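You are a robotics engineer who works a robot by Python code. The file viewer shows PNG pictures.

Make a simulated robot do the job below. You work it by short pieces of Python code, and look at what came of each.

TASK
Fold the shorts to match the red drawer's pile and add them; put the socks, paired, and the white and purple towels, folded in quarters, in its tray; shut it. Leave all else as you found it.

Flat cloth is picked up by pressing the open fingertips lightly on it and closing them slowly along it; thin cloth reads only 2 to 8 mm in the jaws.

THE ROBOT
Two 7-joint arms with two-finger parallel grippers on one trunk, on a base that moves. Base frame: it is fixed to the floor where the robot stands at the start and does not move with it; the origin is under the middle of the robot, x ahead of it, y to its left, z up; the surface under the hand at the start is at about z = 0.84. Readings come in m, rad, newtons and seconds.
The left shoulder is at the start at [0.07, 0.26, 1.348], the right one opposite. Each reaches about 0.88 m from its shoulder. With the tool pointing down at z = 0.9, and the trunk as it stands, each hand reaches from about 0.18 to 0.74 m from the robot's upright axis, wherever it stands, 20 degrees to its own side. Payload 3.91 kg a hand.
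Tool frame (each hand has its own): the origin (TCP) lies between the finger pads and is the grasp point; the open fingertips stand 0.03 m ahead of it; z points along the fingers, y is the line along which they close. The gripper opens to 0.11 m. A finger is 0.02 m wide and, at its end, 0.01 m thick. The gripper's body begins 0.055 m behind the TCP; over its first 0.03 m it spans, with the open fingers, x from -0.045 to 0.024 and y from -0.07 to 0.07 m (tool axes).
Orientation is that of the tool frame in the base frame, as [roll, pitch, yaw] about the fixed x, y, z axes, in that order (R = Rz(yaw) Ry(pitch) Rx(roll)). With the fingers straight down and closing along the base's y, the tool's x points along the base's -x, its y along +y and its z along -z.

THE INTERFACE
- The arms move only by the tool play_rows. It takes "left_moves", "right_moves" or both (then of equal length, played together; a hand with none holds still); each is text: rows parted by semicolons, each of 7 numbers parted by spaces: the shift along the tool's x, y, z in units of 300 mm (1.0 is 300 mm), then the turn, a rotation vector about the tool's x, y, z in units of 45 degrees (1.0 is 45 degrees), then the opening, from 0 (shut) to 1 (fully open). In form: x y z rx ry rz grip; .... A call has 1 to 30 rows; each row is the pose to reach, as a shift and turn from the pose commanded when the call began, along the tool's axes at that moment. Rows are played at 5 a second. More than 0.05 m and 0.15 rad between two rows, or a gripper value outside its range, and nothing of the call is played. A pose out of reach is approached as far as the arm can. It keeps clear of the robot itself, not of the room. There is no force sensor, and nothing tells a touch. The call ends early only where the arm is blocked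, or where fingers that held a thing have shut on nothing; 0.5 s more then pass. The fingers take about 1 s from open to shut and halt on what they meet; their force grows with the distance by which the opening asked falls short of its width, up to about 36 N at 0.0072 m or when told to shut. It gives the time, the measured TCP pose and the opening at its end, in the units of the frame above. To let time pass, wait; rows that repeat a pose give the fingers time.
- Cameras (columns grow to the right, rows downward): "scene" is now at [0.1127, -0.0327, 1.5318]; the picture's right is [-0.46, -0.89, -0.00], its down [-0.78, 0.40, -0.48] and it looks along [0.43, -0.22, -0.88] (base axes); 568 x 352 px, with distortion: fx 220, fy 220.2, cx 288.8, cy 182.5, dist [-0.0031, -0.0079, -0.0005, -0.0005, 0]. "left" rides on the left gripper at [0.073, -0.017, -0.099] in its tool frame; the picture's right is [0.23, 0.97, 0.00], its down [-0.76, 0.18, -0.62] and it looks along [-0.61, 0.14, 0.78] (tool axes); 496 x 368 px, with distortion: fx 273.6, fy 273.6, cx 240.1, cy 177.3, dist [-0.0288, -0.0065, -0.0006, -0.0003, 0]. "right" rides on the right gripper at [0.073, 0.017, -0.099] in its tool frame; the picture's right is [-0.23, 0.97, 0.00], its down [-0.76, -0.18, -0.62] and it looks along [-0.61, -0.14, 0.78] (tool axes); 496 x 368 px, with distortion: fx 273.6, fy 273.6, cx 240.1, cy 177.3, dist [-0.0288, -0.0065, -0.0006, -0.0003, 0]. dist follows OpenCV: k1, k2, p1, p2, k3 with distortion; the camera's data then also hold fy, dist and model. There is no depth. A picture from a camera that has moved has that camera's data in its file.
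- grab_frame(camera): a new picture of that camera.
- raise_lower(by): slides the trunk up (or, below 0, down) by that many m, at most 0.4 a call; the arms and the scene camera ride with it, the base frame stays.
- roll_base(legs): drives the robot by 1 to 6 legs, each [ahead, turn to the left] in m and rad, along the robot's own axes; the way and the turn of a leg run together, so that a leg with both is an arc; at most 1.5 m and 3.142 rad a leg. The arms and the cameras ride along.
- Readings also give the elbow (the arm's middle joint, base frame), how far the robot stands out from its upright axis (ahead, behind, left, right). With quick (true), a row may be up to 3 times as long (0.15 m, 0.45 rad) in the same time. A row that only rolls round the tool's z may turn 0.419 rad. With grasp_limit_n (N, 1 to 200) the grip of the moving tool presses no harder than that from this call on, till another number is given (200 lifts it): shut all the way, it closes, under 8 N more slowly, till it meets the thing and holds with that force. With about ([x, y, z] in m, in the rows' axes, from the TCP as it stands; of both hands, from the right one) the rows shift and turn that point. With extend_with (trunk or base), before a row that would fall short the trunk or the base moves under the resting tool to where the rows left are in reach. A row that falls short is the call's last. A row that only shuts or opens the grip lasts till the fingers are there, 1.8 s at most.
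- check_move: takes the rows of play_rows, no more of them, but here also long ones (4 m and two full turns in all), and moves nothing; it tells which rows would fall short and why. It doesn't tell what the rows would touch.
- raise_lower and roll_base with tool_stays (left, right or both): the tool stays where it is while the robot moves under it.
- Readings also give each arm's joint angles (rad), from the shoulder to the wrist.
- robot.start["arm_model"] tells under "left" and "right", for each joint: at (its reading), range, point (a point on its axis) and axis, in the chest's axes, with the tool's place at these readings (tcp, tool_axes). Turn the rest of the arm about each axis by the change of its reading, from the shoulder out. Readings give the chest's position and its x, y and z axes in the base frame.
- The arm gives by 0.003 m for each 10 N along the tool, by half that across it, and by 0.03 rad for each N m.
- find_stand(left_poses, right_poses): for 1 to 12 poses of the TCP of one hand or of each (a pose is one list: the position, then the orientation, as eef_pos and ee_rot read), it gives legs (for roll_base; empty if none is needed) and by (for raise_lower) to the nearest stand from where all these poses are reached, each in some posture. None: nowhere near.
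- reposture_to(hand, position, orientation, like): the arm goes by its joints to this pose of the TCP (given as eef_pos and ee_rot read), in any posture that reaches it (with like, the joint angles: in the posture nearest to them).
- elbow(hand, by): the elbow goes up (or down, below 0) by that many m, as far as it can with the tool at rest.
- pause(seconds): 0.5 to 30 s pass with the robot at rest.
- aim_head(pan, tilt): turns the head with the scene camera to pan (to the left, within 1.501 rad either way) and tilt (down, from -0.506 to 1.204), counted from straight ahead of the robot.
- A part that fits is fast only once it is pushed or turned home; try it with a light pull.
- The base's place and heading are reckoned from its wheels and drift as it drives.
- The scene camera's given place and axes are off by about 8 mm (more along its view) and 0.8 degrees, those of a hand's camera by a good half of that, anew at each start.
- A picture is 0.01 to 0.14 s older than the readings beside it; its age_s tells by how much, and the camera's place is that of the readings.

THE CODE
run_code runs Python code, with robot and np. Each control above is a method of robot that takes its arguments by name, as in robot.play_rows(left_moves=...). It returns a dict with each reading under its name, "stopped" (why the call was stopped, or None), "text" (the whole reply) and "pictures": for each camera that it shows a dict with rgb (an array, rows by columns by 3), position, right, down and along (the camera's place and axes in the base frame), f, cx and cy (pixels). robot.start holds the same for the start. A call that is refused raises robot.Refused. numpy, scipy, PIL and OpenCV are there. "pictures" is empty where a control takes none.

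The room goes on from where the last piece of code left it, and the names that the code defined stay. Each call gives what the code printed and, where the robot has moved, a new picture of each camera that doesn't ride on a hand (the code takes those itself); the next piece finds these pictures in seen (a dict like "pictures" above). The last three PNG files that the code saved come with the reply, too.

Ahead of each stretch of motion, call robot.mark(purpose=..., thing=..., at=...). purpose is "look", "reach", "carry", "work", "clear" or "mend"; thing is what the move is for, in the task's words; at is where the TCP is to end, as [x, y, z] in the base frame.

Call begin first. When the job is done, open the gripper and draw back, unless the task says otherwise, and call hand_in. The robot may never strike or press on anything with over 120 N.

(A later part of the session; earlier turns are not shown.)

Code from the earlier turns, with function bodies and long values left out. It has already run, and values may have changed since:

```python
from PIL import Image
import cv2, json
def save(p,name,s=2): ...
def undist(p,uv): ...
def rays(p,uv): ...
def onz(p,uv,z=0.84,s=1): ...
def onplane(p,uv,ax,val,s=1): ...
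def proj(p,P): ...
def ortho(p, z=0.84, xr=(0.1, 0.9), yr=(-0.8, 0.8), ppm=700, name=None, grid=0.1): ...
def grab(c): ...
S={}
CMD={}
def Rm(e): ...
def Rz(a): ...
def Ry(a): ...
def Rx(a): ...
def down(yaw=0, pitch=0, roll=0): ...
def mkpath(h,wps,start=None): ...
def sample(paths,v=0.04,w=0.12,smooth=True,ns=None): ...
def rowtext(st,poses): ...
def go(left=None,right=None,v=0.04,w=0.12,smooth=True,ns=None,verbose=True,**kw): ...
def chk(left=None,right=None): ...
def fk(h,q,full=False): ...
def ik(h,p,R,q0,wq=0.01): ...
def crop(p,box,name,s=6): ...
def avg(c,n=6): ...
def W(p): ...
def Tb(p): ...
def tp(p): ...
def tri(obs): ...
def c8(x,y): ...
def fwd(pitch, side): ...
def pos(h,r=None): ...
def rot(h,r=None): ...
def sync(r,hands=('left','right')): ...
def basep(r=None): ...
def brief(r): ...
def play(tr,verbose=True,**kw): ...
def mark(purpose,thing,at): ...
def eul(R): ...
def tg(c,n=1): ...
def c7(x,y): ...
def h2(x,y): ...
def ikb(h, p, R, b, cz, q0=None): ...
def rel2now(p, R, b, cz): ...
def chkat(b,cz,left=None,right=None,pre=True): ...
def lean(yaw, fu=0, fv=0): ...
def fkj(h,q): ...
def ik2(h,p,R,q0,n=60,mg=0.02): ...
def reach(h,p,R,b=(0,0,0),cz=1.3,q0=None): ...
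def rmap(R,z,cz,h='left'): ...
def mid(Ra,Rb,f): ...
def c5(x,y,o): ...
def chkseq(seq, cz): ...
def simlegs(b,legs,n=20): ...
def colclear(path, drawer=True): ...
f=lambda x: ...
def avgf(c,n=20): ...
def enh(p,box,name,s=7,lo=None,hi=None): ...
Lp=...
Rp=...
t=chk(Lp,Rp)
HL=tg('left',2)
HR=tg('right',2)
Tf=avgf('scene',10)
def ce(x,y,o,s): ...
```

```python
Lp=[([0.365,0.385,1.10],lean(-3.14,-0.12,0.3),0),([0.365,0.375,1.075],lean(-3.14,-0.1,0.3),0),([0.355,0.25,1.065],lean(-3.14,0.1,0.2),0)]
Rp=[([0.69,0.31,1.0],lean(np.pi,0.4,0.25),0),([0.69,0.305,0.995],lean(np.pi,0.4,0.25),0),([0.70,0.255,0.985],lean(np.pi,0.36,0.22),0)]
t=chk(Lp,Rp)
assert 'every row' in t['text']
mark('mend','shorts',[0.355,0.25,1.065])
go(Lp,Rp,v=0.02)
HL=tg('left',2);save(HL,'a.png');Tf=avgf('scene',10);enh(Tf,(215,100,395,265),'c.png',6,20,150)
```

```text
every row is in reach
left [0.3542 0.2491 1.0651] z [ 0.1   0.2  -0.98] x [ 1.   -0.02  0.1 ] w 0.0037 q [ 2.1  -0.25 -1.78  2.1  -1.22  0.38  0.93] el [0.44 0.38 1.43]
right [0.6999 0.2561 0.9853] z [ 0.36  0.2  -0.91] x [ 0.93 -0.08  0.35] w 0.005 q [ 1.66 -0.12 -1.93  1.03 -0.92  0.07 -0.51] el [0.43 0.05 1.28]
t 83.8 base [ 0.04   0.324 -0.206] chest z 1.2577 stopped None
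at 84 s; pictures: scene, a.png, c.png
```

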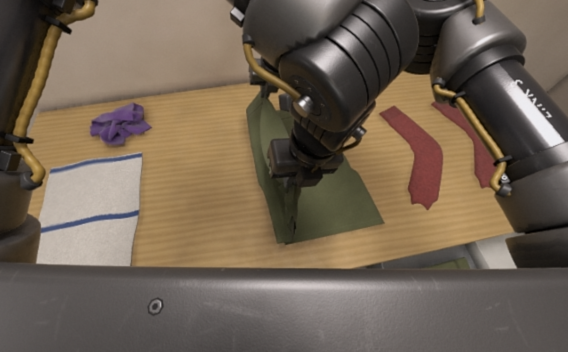

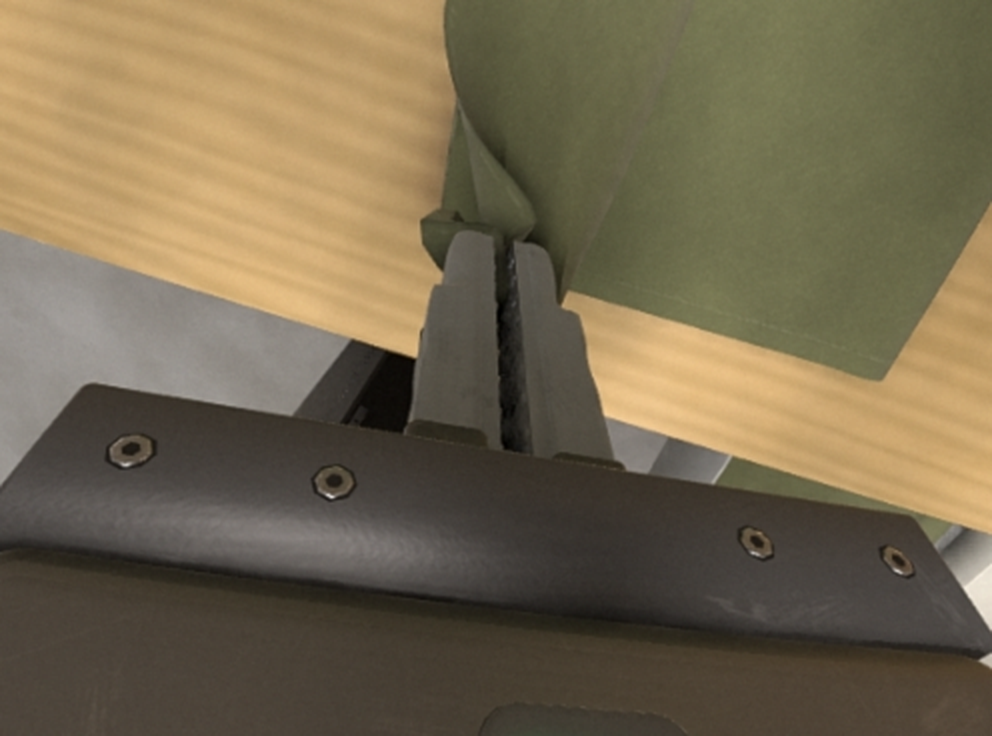

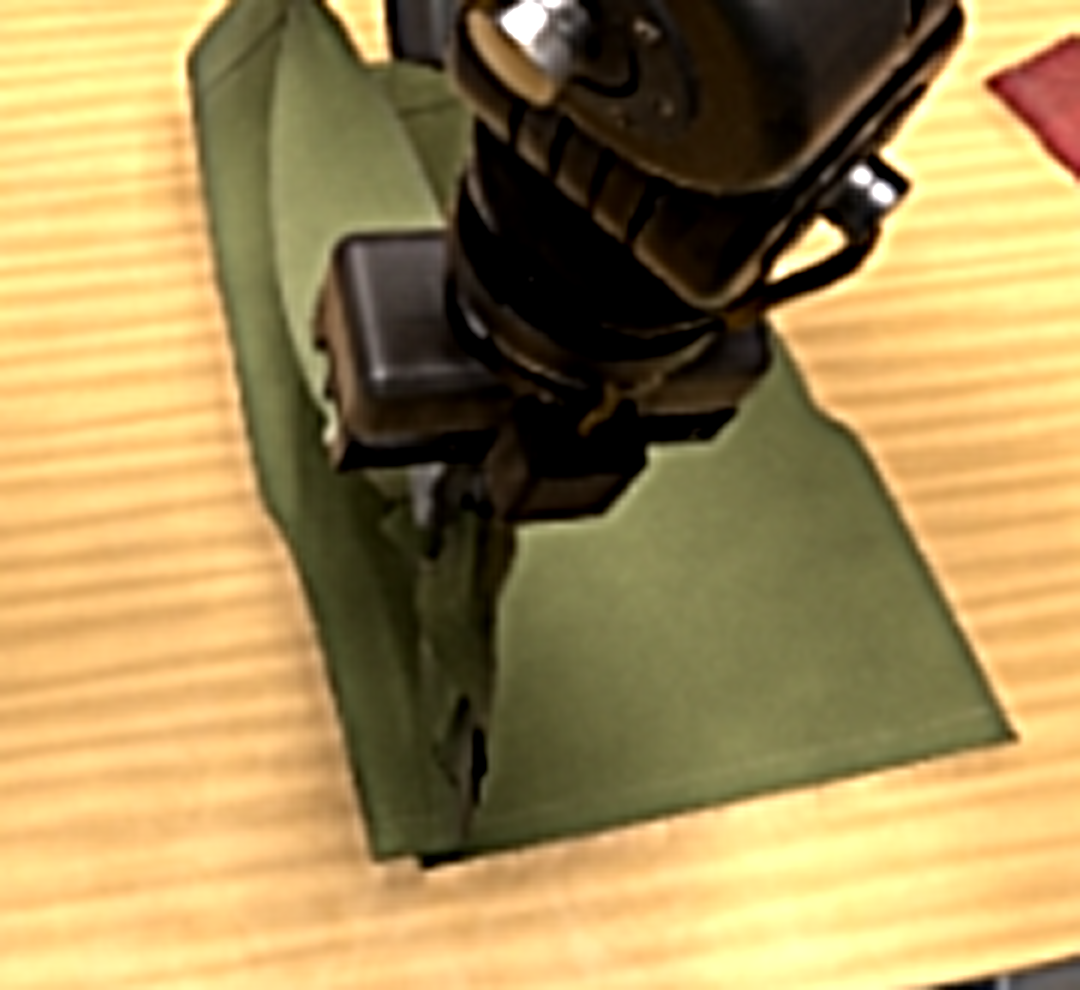

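```python
Lp=[([0.352,0.185,1.02],lean(-3.14,0.15,0.1),0),([0.348,0.12,0.96],lean(-3.14,0.2,-0.05),0),([0.345,0.072,0.897],lean(-3.14,0.2,-0.2),0)]
Rp=[([0.703,0.22,0.962],lean(np.pi,0.35,0.22),0),([0.706,0.193,0.928],lean(np.pi,0.35,0.22),0),([0.707,0.178,0.893],lean(np.pi,0.35,0.22),0)]
t=chk(Lp,Rp)
assert 'every row' in t['text']
mark('work','shorts',[0.345,0.072,0.897])
go(Lp,Rp,v=0.025)
HL=tg('left',2);save(HL,'a.png');Tf=avgf('scene',10);enh(Tf,(235,100,405,265),'c.png',6,20,150)
```

```text
left hand would fall short: row 2, 3 (row 2: joint 2, 5 at its end (1 is at the shoulder); short by 0.041 m and 0.07 rad; no clear posture reaches the last pose from here; it does with the base -0.1 m ahead and 0.0 to the left; it does with the tool turned by [-0.262, -0.035, -0.052] rad about the base axes; with extend_with the robot looks for a place from which the rows are in reach)
Traceback (most recent call last):
  File "code43", line 5, in <module>
    assert 'every row' in t['text']
           ^^^^^^^^^^^^^^^^^^^^^^^^
AssertionError
at 84 s; pictures: scene
```

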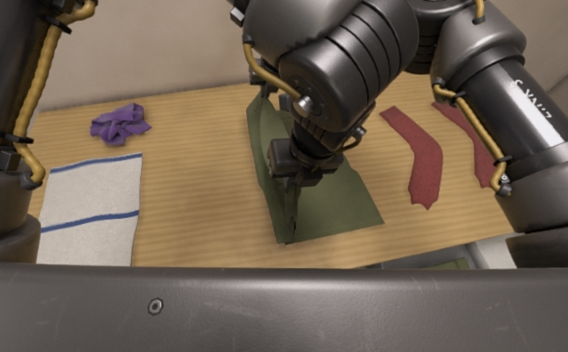

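```python
Lp=[([0.352,0.185,1.02],lean(-3.14,0.03,0.03),0),([0.348,0.12,0.96],lean(-3.14,0.0,-0.13),0),([0.345,0.075,0.897],lean(-3.14,0.0,-0.26),0)]
t=chk(Lp,Rp)
assert 'every row' in t['text']
mark('work','shorts',[0.345,0.075,0.897])
go(Lp,Rp,v=0.025)
HL=tg('left',2);save(HL,'a.png');Tf=avgf('scene',10);enh(Tf,(235,100,405,265),'c.png',6,20,150)
```

```text
every row is in reach
left [0.3464 0.0741 0.8978] z [ 0.01 -0.26 -0.97] x [1. 0. 0.] w 0.0037 q [ 1.52 -0.38 -1.92  1.59 -1.03 -0.2   0.59] el [0.46 0.33 1.23]
right [0.7066 0.177  0.8936] z [ 0.34  0.2  -0.92] x [ 0.94 -0.08  0.34] w 0.005 q [ 1.52 -0.01 -2.04  0.97 -0.75  0.08 -0.65] el [0.43 0.01 1.23]
t 86.9 base [ 0.04   0.324 -0.206] chest z 1.26 stopped None
at 87 s; pictures: scene, a.png, c.png
```

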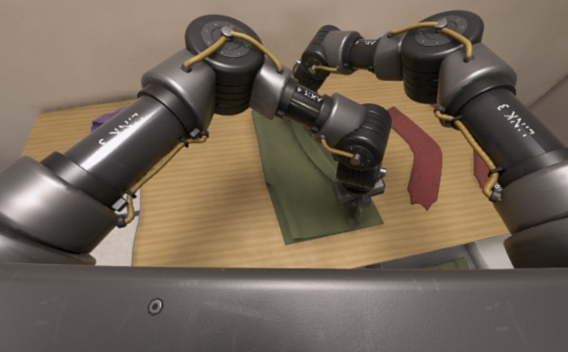

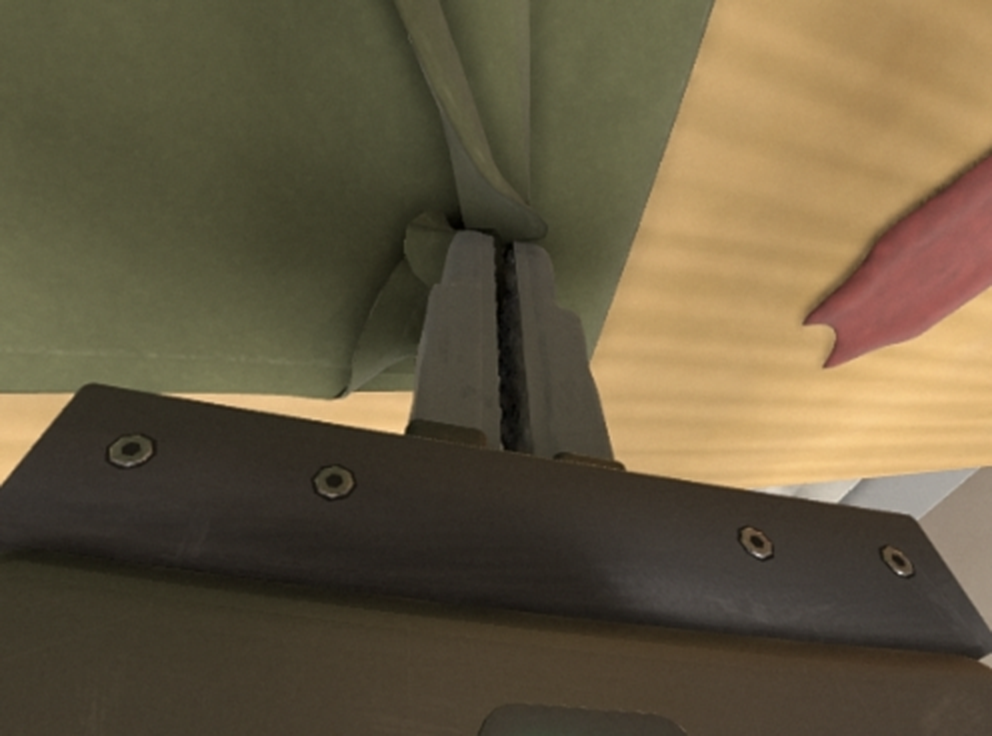

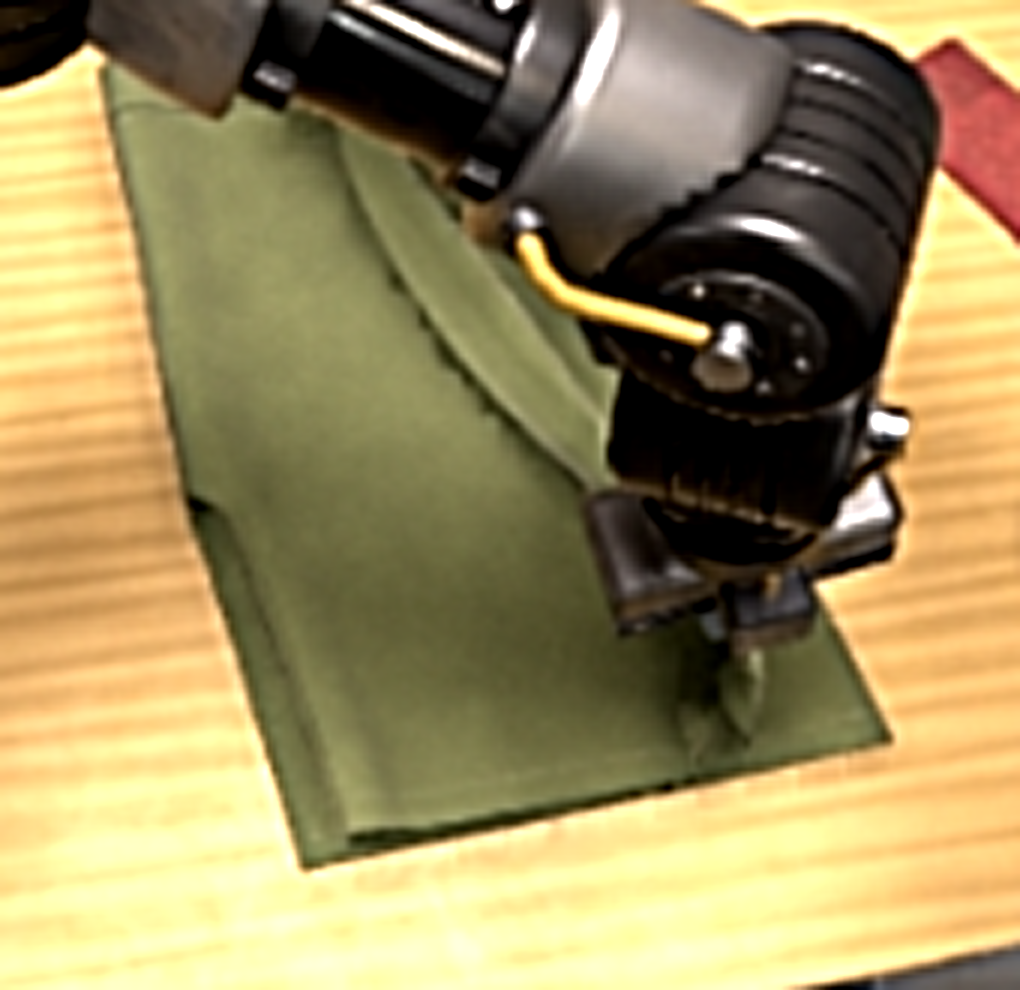

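```python
Lp=[([0.345,0.072,0.897],lean(-3.14,0.0,-0.27),0.22),([0.342,0.038,0.90],lean(-3.14,0.0,-0.38),0.25)]
Rp=[([0.707,0.172,0.893],lean(np.pi,0.35,0.2),0.25),([0.707,0.115,0.897],lean(np.pi,0.35,0.1),0.3)]
t=chk(Lp,Rp)
assert 'every row' in t['text']
mark('clear','shorts',[0.342,0.038,0.90])
go(Lp,Rp,v=0.015,ns=[3,0])
HL=tg('left',2);HR=tg('right',2);save(HL,'a.png');save(HR,'b.png');Tf=avgf('scene',10);enh(Tf,(235,100,405,265),'c.png',6,20,150)
```

```text
every row is in reach
left [0.3419 0.0379 0.9003] z [ 0.   -0.37 -0.93] x [1. 0. 0.] w 0.0278 q [ 1.49 -0.39 -1.91  1.54 -0.94 -0.27  0.52] el [0.46 0.33 1.22]
right [0.7078 0.1156 0.8971] z [ 0.34  0.1  -0.93] x [ 0.94 -0.03  0.34] w 0.0331 q [ 1.55  0.05 -2.09  0.99 -0.8   0.07 -0.7 ] el [ 0.43 -0.02  1.24]
t 89.6 base [ 0.04   0.324 -0.206] chest z 1.2604 stopped None
at 90 s; pictures: scene, a.png, b.png, c.png
```

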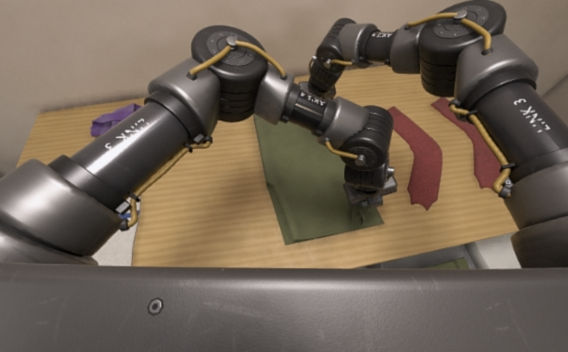

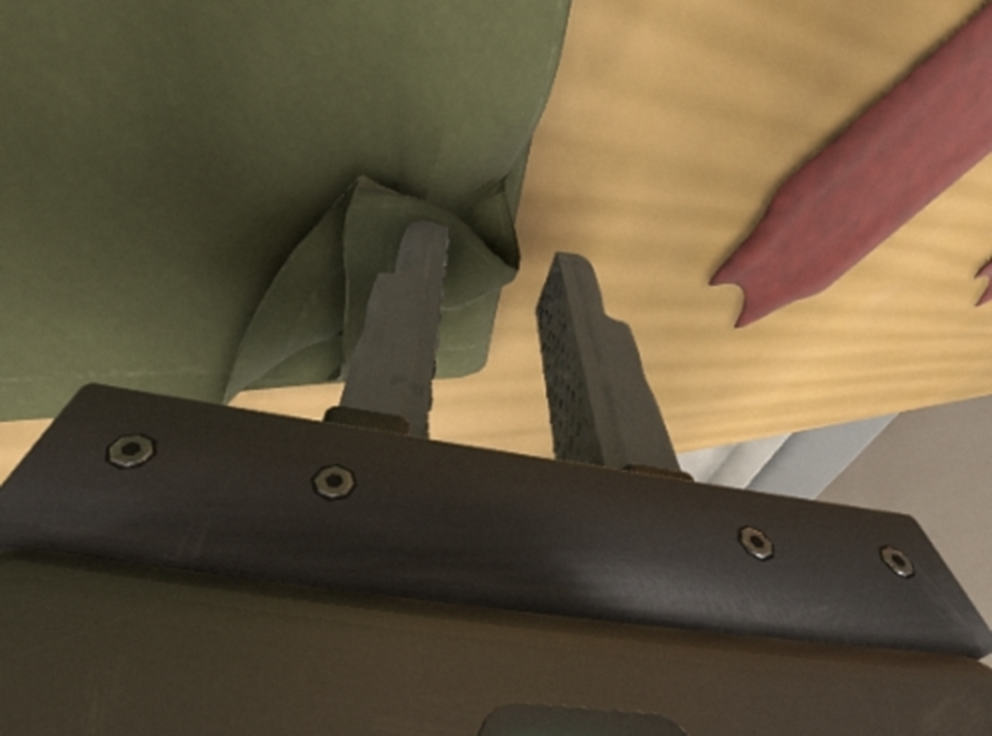

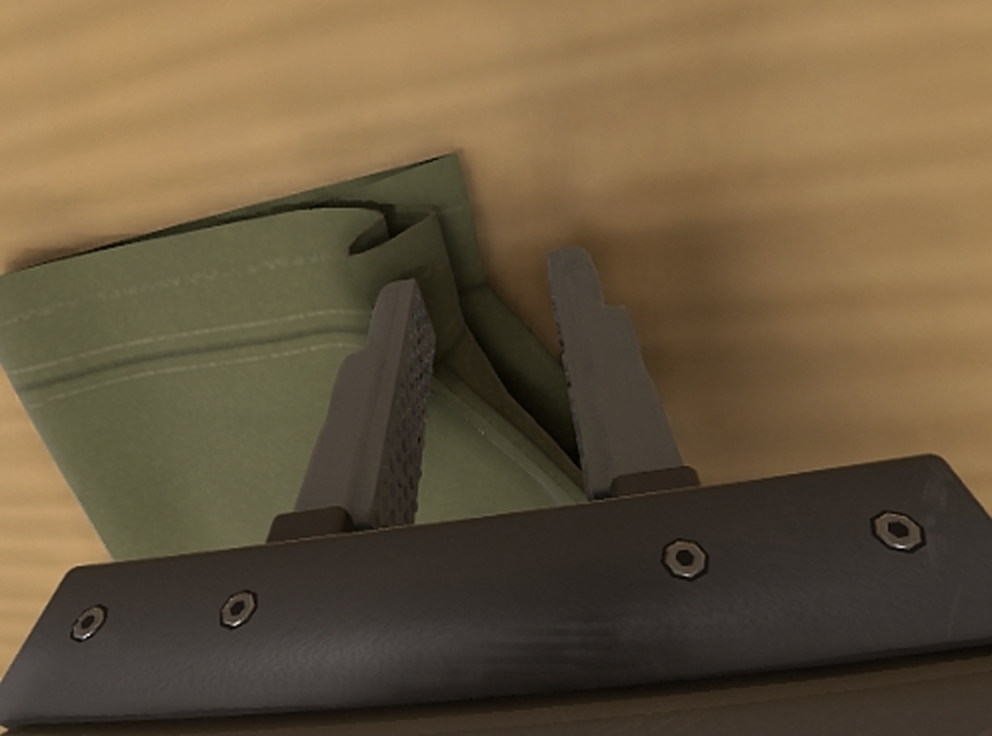

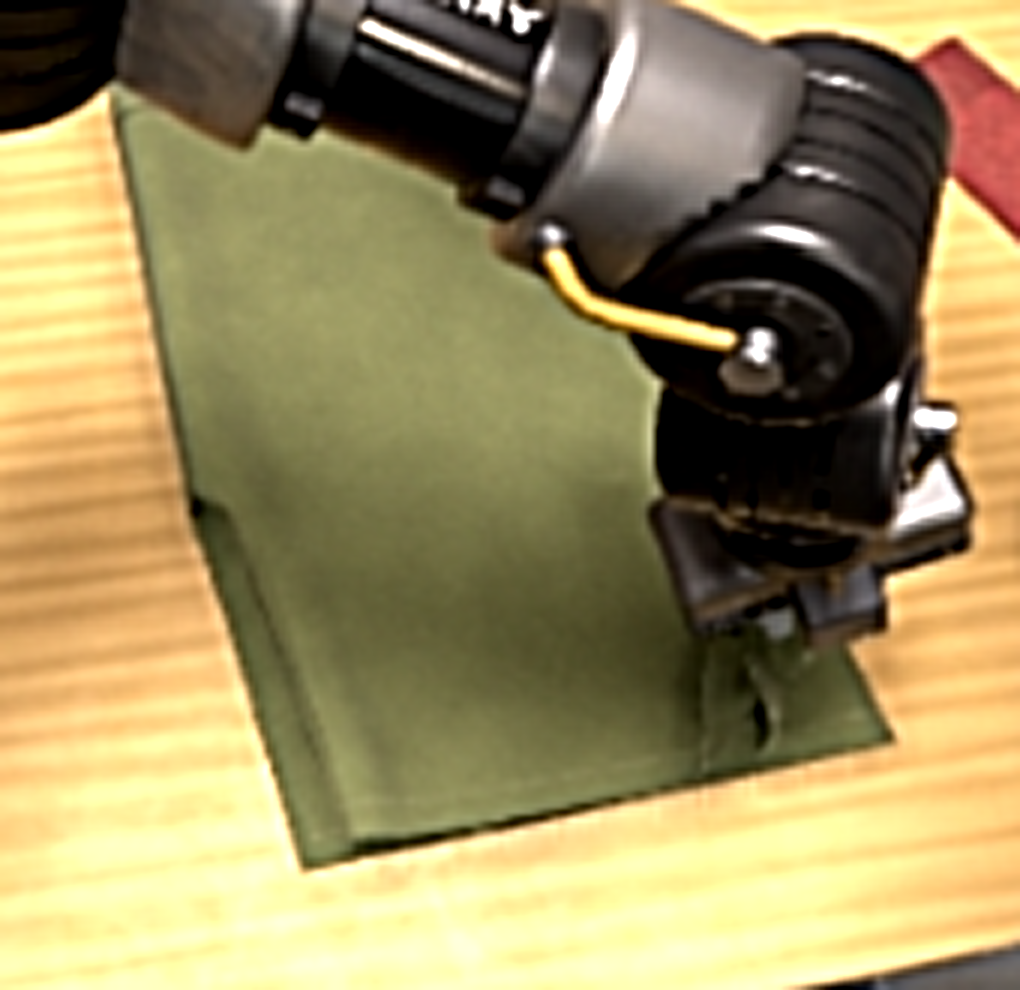

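```python
Lp=[([0.342,0.05,0.94],lean(-3.1,0.0,-0.33),0.35),([0.42,0.33,1.0],lean(-2.0),0.8)]
Rp=[([0.70,0.10,0.94],lean(np.pi,0.33,0.08),0.4),([0.52,-0.04,1.0],lean(2.0),0.8)]
t=chk(Lp,Rp)
assert 'every row' in t['text']
mark('clear','shorts',[0.42,0.33,1.0])
go(Lp,Rp,v=[0.025,0.04])
HL=tg('left',2);HR=tg('right',2);save(HL,'a.png');save(HR,'b.png');T9=tg('scene',8);ortho(T9,z=0.848,xr=(0.2,0.8),yr=(-0.1,0.45),ppm=1600,name='o1.png',grid=0.05)
```

```text
every row is in reach
left [0.4197 0.33   1.    ] z [ 0. -0. -1.] x [ 0.41  0.91 -0.  ] w 0.0877 q [ 1.86  0.16 -1.91  2.26 -1.17  0.04  1.84] el [0.53 0.52 1.36]
right [ 0.5201 -0.0395  0.9999] z [-0.  0. -1.] x [ 0.42 -0.91 -0.  ] w 0.0881 q [ 1.86  0.54 -2.05  1.71 -1.22  0.2   0.51] el [ 0.34 -0.18  1.34]
t 93.3 base [ 0.04   0.324 -0.206] chest z 1.2574 stopped None
at 93 s; pictures: scene, a.png, b.png, o1.png
```

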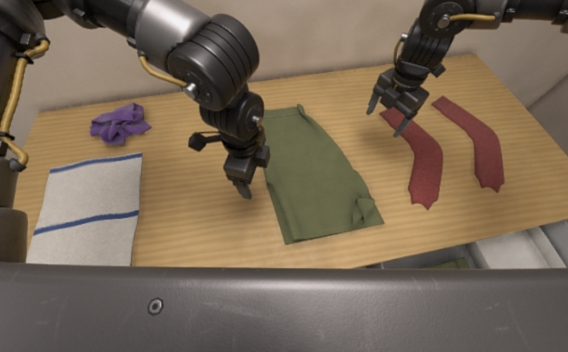

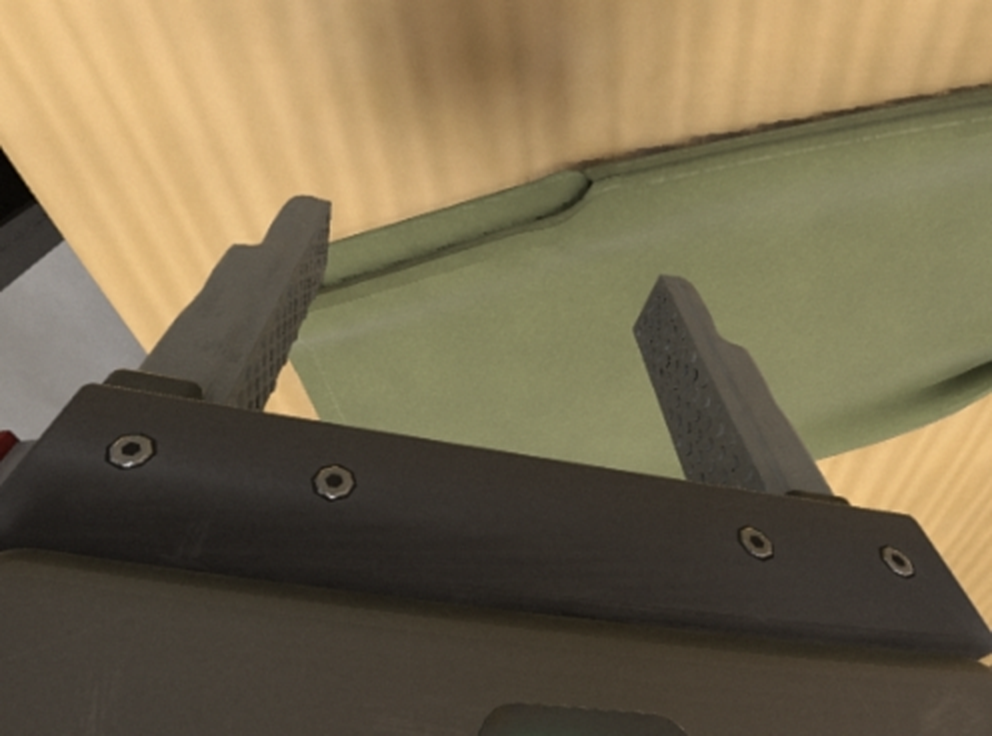

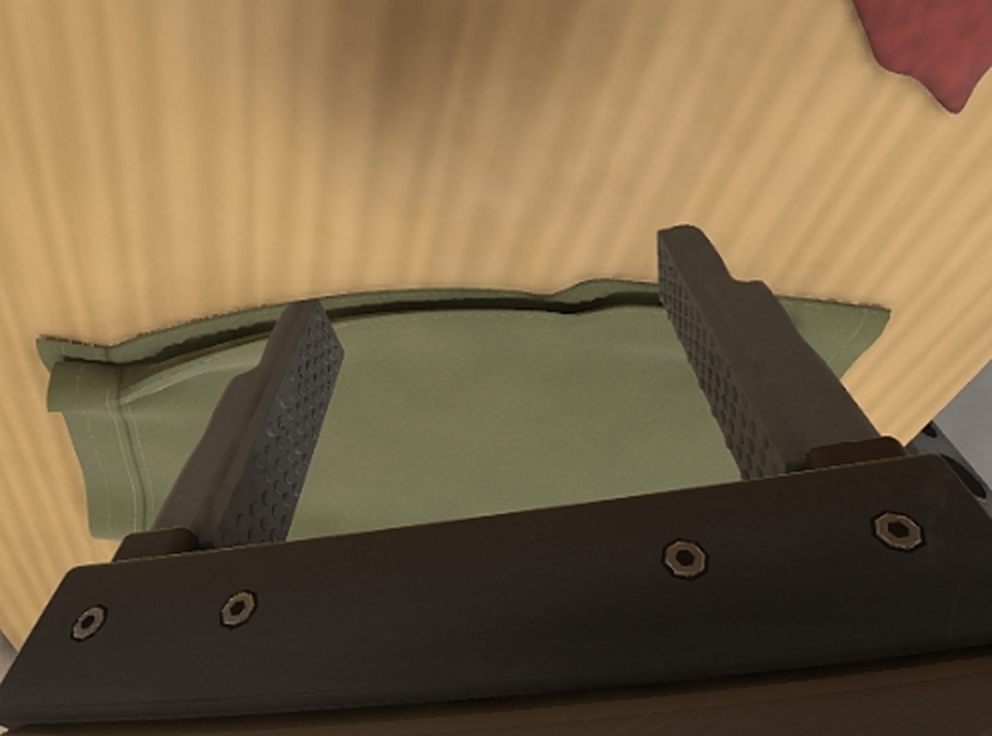

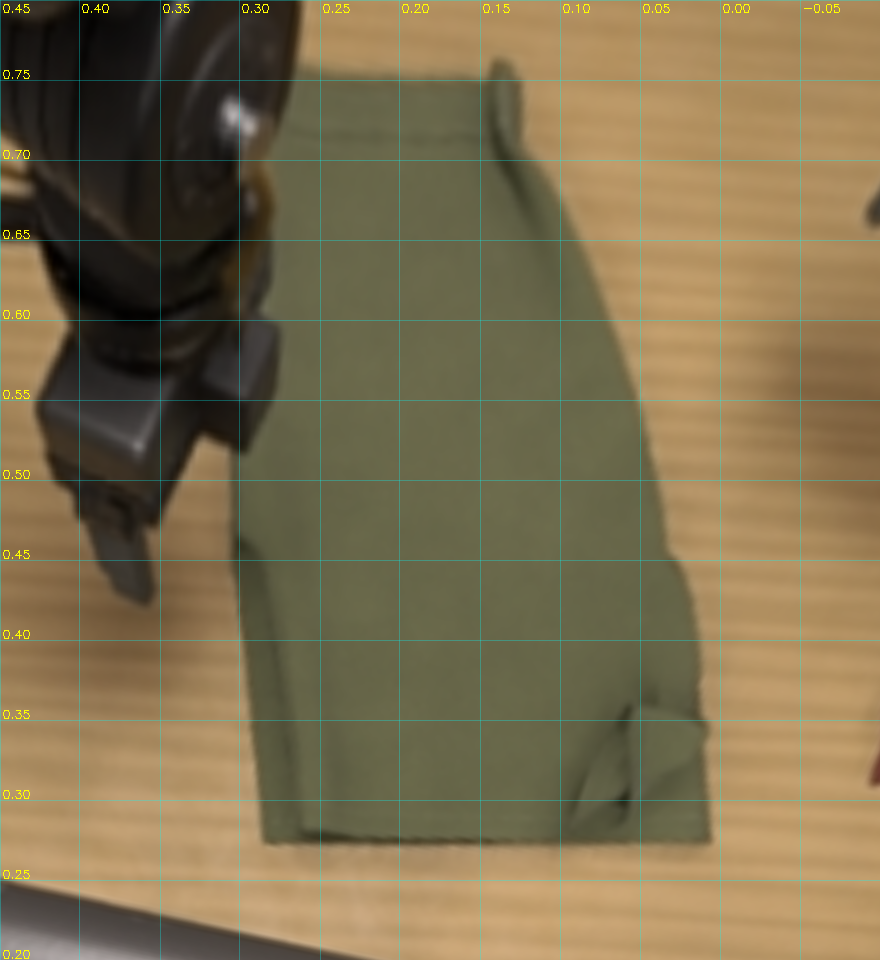

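```python
Rs=lean(np.pi/2,0.3)
Rp=[([0.44,0.085,0.93],Rs,0.8),([0.424,0.085,0.902],Rs,0.8),([0.36,0.033,0.903],Rs,0.8),([0.315,-0.005,0.908],Rs,0.8),([0.37,0.02,0.96],lean(np.pi/2,0.15),0.8),([0.482,0.06,0.96],lean(np.pi/2),0.82)]
t=chk(None,Rp)
assert 'every row' in t['text']
mark('mend','shorts',[0.315,-0.005,0.908])
go(None,Rp,v=[0.04,0.02,0.02,0.02,0.04,0.04])
HR=tg('right',2);save(HR,'b.png');T9=tg('scene',8);ortho(T9,z=0.848,xr=(0.2,0.8),yr=(-0.1,0.45),ppm=1600,name='o1.png',grid=0.05)
```

```text
right hand would fall short: row 4 (row 4: joint 3, 4 at its end (1 is at the shoulder); short by 0.024 m and 0.0 rad; another posture of the arm reaches the last pose; with extend_with the robot looks for a place from which the rows are in reach)
Traceback (most recent call last):
  File "code47", line 5, in <module>
    assert 'every row' in t['text']
           ^^^^^^^^^^^^^^^^^^^^^^^^
AssertionError
at 93 s; pictures: scene
```

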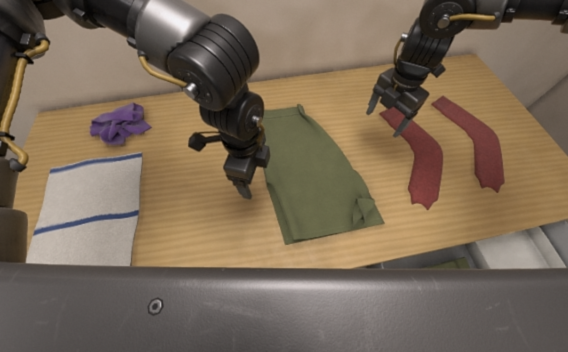

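```python
Rs=lean(np.pi/2,0.18)
Rp=[([0.445,0.085,0.925],Rs,0.8),([0.429,0.085,0.897],Rs,0.8),([0.37,0.036,0.898],Rs,0.8),([0.332,0.0,0.903],Rs,0.8),([0.385,0.02,0.955],lean(np.pi/2,0.08),0.8),([0.482,0.06,0.96],lean(np.pi/2),0.82)]
t=chk(None,Rp)
assert 'every row' in t['text']
mark('mend','shorts',[0.332,0.0,0.903])
go(None,Rp,v=[0.04,0.02,0.02,0.02,0.04,0.04])
HR=tg('right',2);save(HR,'b.png');T9=tg('scene',8);ortho(T9,z=0.848,xr=(0.2,0.8),yr=(-0.1,0.45),ppm=1600,name='o1.png',grid=0.05)
```

```text
every row is in reach
left [0.4196 0.3303 1.    ] z [ 0. -0. -1.] x [ 0.42  0.91 -0.  ] w 0.0877 q [ 1.87  0.16 -1.91  2.26 -1.17  0.05  1.84] el [0.53 0.52 1.36]
right [0.4821 0.0618 0.9603] z [-0. -0. -1.] x [ 0. -1.  0.] w 0.091 q [ 1.76  0.38 -1.99  1.89 -1.19  0.06  1.27] el [ 0.38 -0.13  1.31]
t 98.2 base [ 0.04   0.324 -0.206] chest z 1.2561 stopped None
at 98 s; pictures: scene, b.png, o1.png
```

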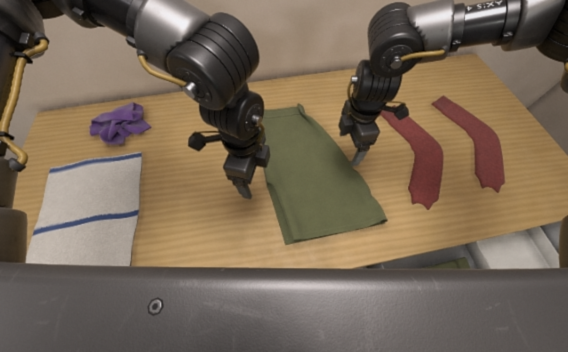

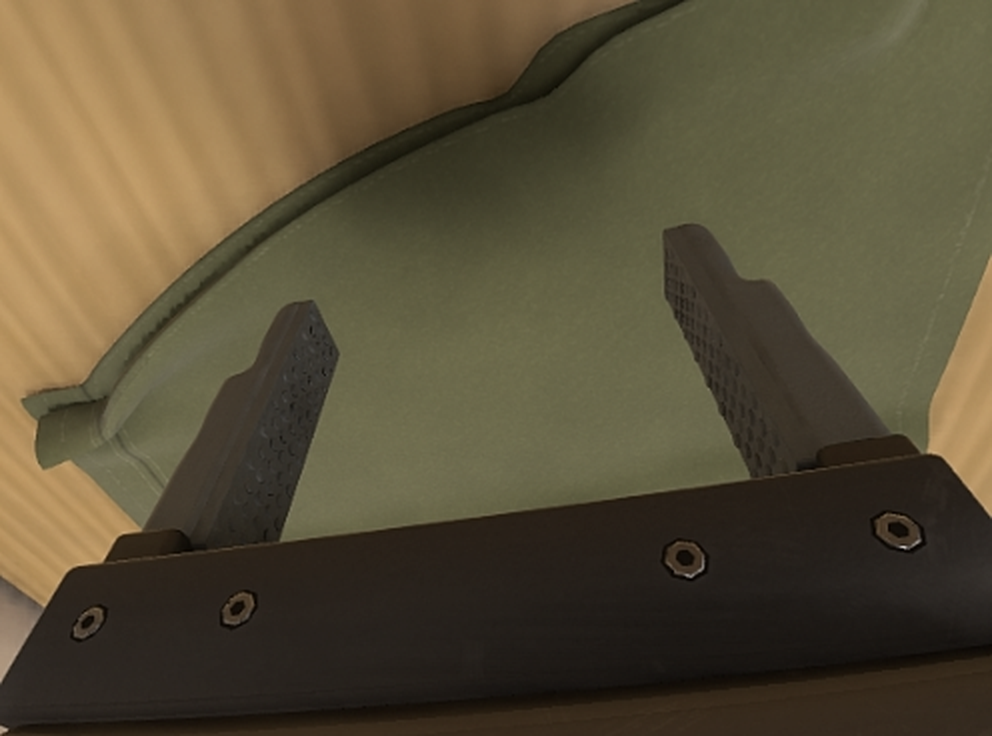

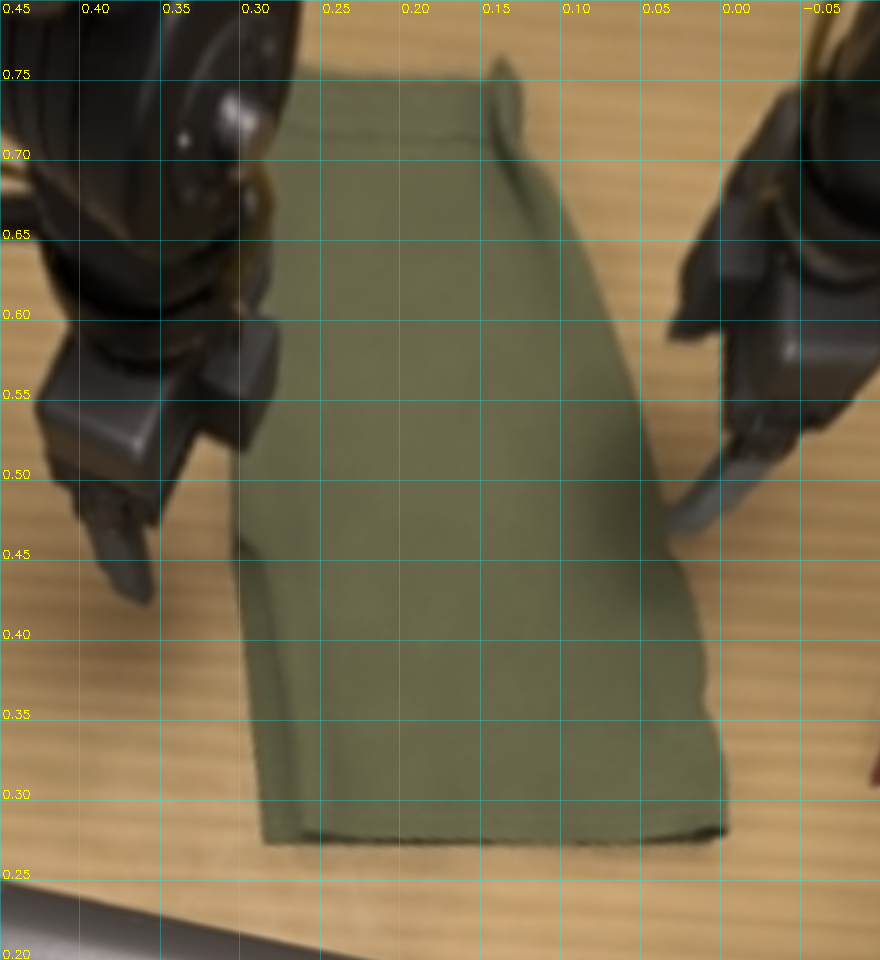

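```python
RLu=down(-np.pi/2);RRu=down(np.pi/2)
Lp=[([0.482,0.262,0.915],RLu,0.82),([0.482,0.262,0.882],RLu,0.82),([0.482,0.262,0.8705],RLu,0.82)]
Rp=[([0.482,0.072,0.915],RRu,0.82),([0.482,0.072,0.882],RRu,0.82),([0.482,0.072,0.8705],RRu,0.82)]
t=chk(Lp+[([0.482,0.262,1.13],RLu,0.82)],Rp+[([0.482,0.072,1.13],RRu,0.82)])
assert 'every row' in t['text']
mark('reach','shorts',[0.482,0.262,0.8705])
go(Lp,Rp,v=[0.035,0.02,0.006])
mark('work','shorts',[0.482,0.262,0.8705])
go([(None,None,0.12),(None,None,0.0),(None,None,0.0)],[(None,None,0.12),(None,None,0.0),(None,None,0.0)],ns=[10,1,2])
HL=tg('left',2);HR=tg('right',2);save(HL,'a.png');save(HR,'b.png')
```

```text
every row is in reach
left [0.4816 0.2618 0.8741] z [ 0. -0. -1.] x [-0.  1. -0.] w 0.0907 q [ 1.58  0.02 -2.04  1.72 -1.1  -0.06  1.89] el [0.53 0.47 1.25]
right [0.482  0.0736 0.8743] z [-0. -0. -1.] x [ 0. -1.  0.] w 0.0885 q [ 1.58  0.32 -2.05  1.76 -1.11 -0.08  1.21] el [ 0.39 -0.11  1.25]
t 100.6 base [ 0.04   0.324 -0.206] chest z 1.258 stopped None
!! t: 105.3
left_eef_pos: [0.4581, 0.3008, 0.8747]
left_ee_rot: [-3.14, 0.005, 1.655]
left_grip_width: 0.0213
left_joint angles: [1.58, 0.023, -2.035, 1.723, -1.105, -0.059, 1.894]
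left_elbow: [0.488, 0.509, 1.247]
right_eef_pos: [0.4753, 0.1141, 0.8754]
right_ee_rot: [-3.129, 0.003, -1.484]
right_grip_width: 0.0192
right_joint angles: [1.581, 0.333, -2.04, 1.777, -1.105, -0.091, 1.208]
right_elbow: [0.401, -0.083, 1.248]
left joints allow a turn about the tool's z of: [5.061, -1.222]
right joints allow a turn about the tool's z of: [1.92, -4.363]
trunk travel left (down, up): [-0.768, 0.172]
robot x, y, heading: [0.013, 0.326, -0.122]
stands out: [0.54, 0.28, 0.33, 0.43]
chest position: [0.0122, 0.3261, 1.2578]
chest axes: [[0.9922, -0.1246, 0.0002], [0.1246, 0.9922, 0.0], [-0.0002, 0.0, 1.0]]
head pan, tilt: [0.002, 1.1]
stopped in row 9 (left hand): the held thing left the tool; the commanded pose is now the measured one
left [0.4817 0.2613 0.8747] z [-0.   -0.01 -1.  ] x [-0.  1. -0.] w 0.0213 q [ 1.58  0.02 -2.04  1.72 -1.1  -0.06  1.89] el [0.53 0.47 1.25]
right [0.4832 0.0738 0.8754] z [ 0.01  0.   -1.  ] x [ 0. -1. -0.] w 0.0192 q [ 1.58  0.33 -2.04  1.78 -1.1  -0.09  1.21] el [ 0.39 -0.12  1.25]
t 105.3 base [ 0.04   0.324 -0.206] chest z 1.2578 stopped stopped in row 9 (left hand): the held thing left the tool; the commanded pose is now the measured one
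Traceback (most recent call last):
  File "code49", line 10, in <module>
    go([(None,None,0.12),(None,None,0.0),(None,None,0.0)],[(None,None,0.12),(None,None,0.0),(None,None,0.0)],ns=[10,1,2])
    ~~^^^^^^^^^^^^^^^^^^^^^^^^^^^^^^^^^^^^^^^^^^^^^^^^^^^^^^^^^^^^^^^^^^^^^^^^^^^^^^^^^^^^^^^^^^^^^^^^^^^^^^^^^^^^^^^^^^^
  File "code3", line 78, in go
    return play(sample(paths,v,w,smooth,ns),verbose,**kw)
  File "code9", line 26, in play
    print('!!',r['text']);sync(r,tuple(tr));S['ok']=False;brief(r);raise RuntimeError('stopped')
                                                                   ^^^^^^^^^^^^^^^^^^^^^^^^^^^^^
RuntimeError: stopped
at 105 s; pictures: scene
```

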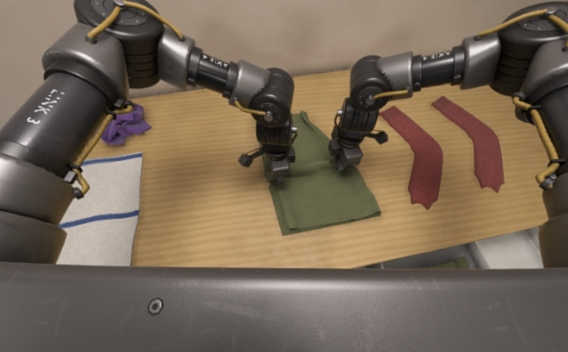

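```python
HL=tg('left',2);HR=tg('right',2);save(HL,'a.png');save(HR,'b.png');T9=tg('scene',8);ortho(T9,z=0.848,xr=(0.2,0.8),yr=(-0.1,0.45),ppm=1600,name='o1.png',grid=0.05)
```

```text
at 105 s; pictures: a.png, b.png, o1.png
```

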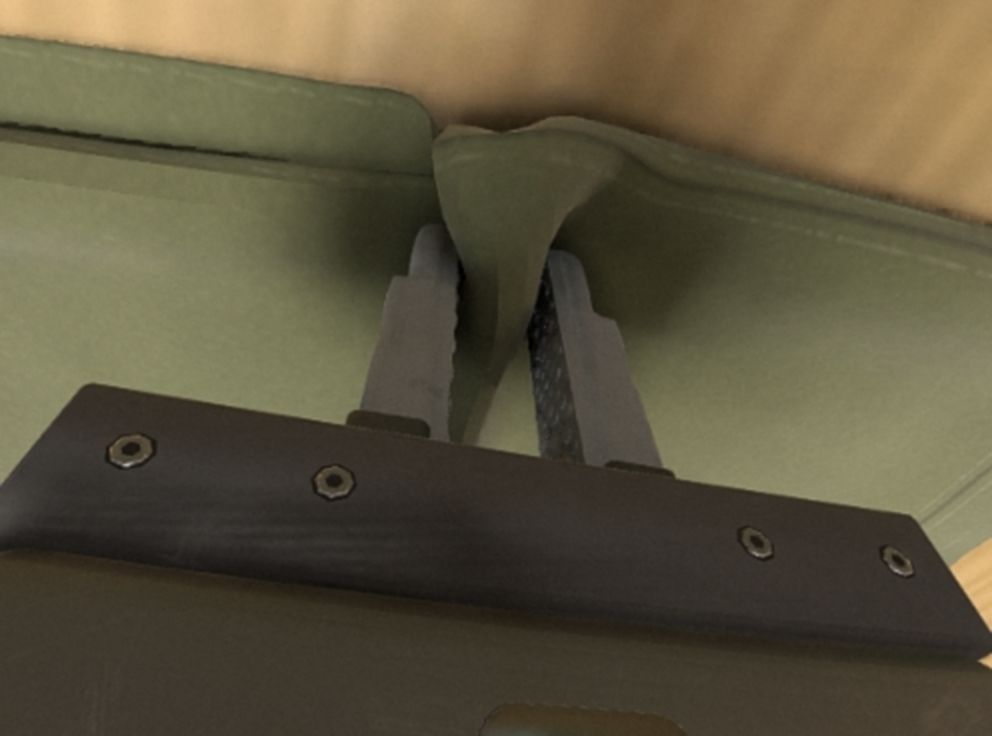

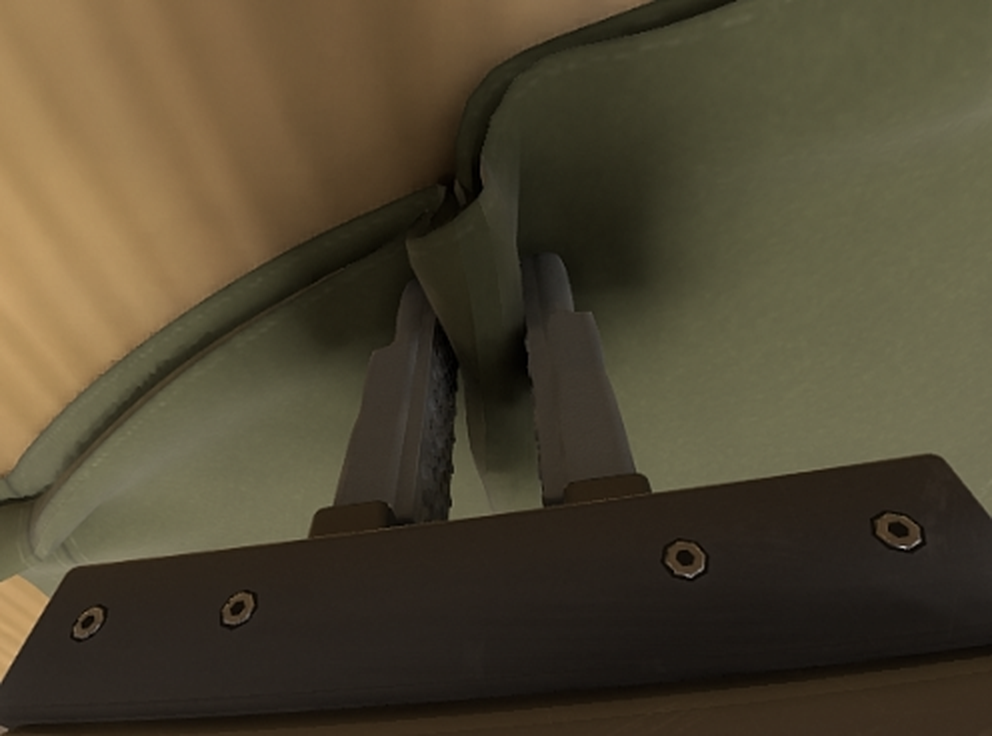

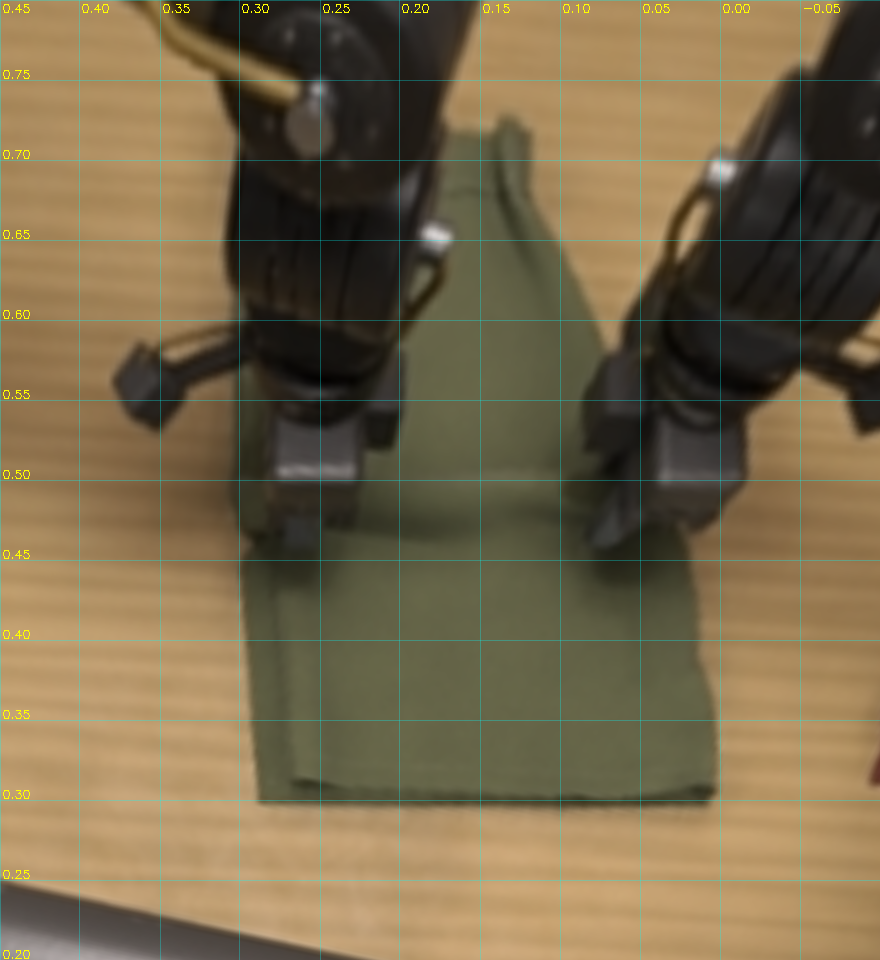

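```python
CMD['left'][2]=0.19;CMD['right'][2]=0.175
pl=CMD['left'][0];pr=CMD['right'][0]
mark('work','shorts',pl)
go([(pl-[0,0,0.002],RLu,0.1),(None,None,0.0),(None,None,0.0)],[(pr-[0,0,0.002],RRu,0.1),(None,None,0.0),(None,None,0.0)],ns=[1,1,1])
wl,wr=S['r']['left_grip_width'],S['r']['right_grip_width']
assert wl>0.004 and wr>0.004
mark('carry','shorts',[0.47,0.262,1.14])
go([([0.482,0.262,0.91],RLu,0),([0.47,0.264,1.14],RLu,0)],[([0.482,0.073,0.91],RRu,0),([0.47,0.071,1.14],RRu,0)],v=[0.012,0.03])
HL=tg('left',2);HR=tg('right',2);save(HL,'a.png');save(HR,'b.png');save(tg('scene',4),'c.png')
```

```text
left [0.4811 0.2609 0.8741] z [ 0. -0. -1.] x [ 0.  1. -0.] w 0.007 q [ 1.58  0.02 -2.04  1.72 -1.11 -0.06  1.89] el [0.53 0.46 1.25]
right [0.4845 0.0747 0.8762] z [ 0.    0.01 -1.  ] x [ 0. -1. -0.] w 0.0072 q [ 1.58  0.33 -2.04  1.76 -1.11 -0.08  1.2 ] el [ 0.39 -0.12  1.25]
t 110.8 base [ 0.04   0.324 -0.206] chest z 1.258 stopped None
left [0.4682 0.2629 1.1405] z [ 0. -0. -1.] x [ 0.  1. -0.] w 0.0069 q [ 2.16  0.09 -1.82  1.92 -1.18  0.48  2.05] el [0.48 0.5  1.46]
right [0.4688 0.0712 1.1397] z [-0.    0.01 -1.  ] x [ 0.   -1.   -0.01] w 0.007 q [ 2.17  0.39 -1.94  1.97 -1.23  0.46  1.34] el [ 0.33 -0.12  1.45]
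t 113.7 base [ 0.04   0.324 -0.206] chest z 1.2586 stopped None
at 119 s; pictures: scene, a.png, b.png, c.png
```

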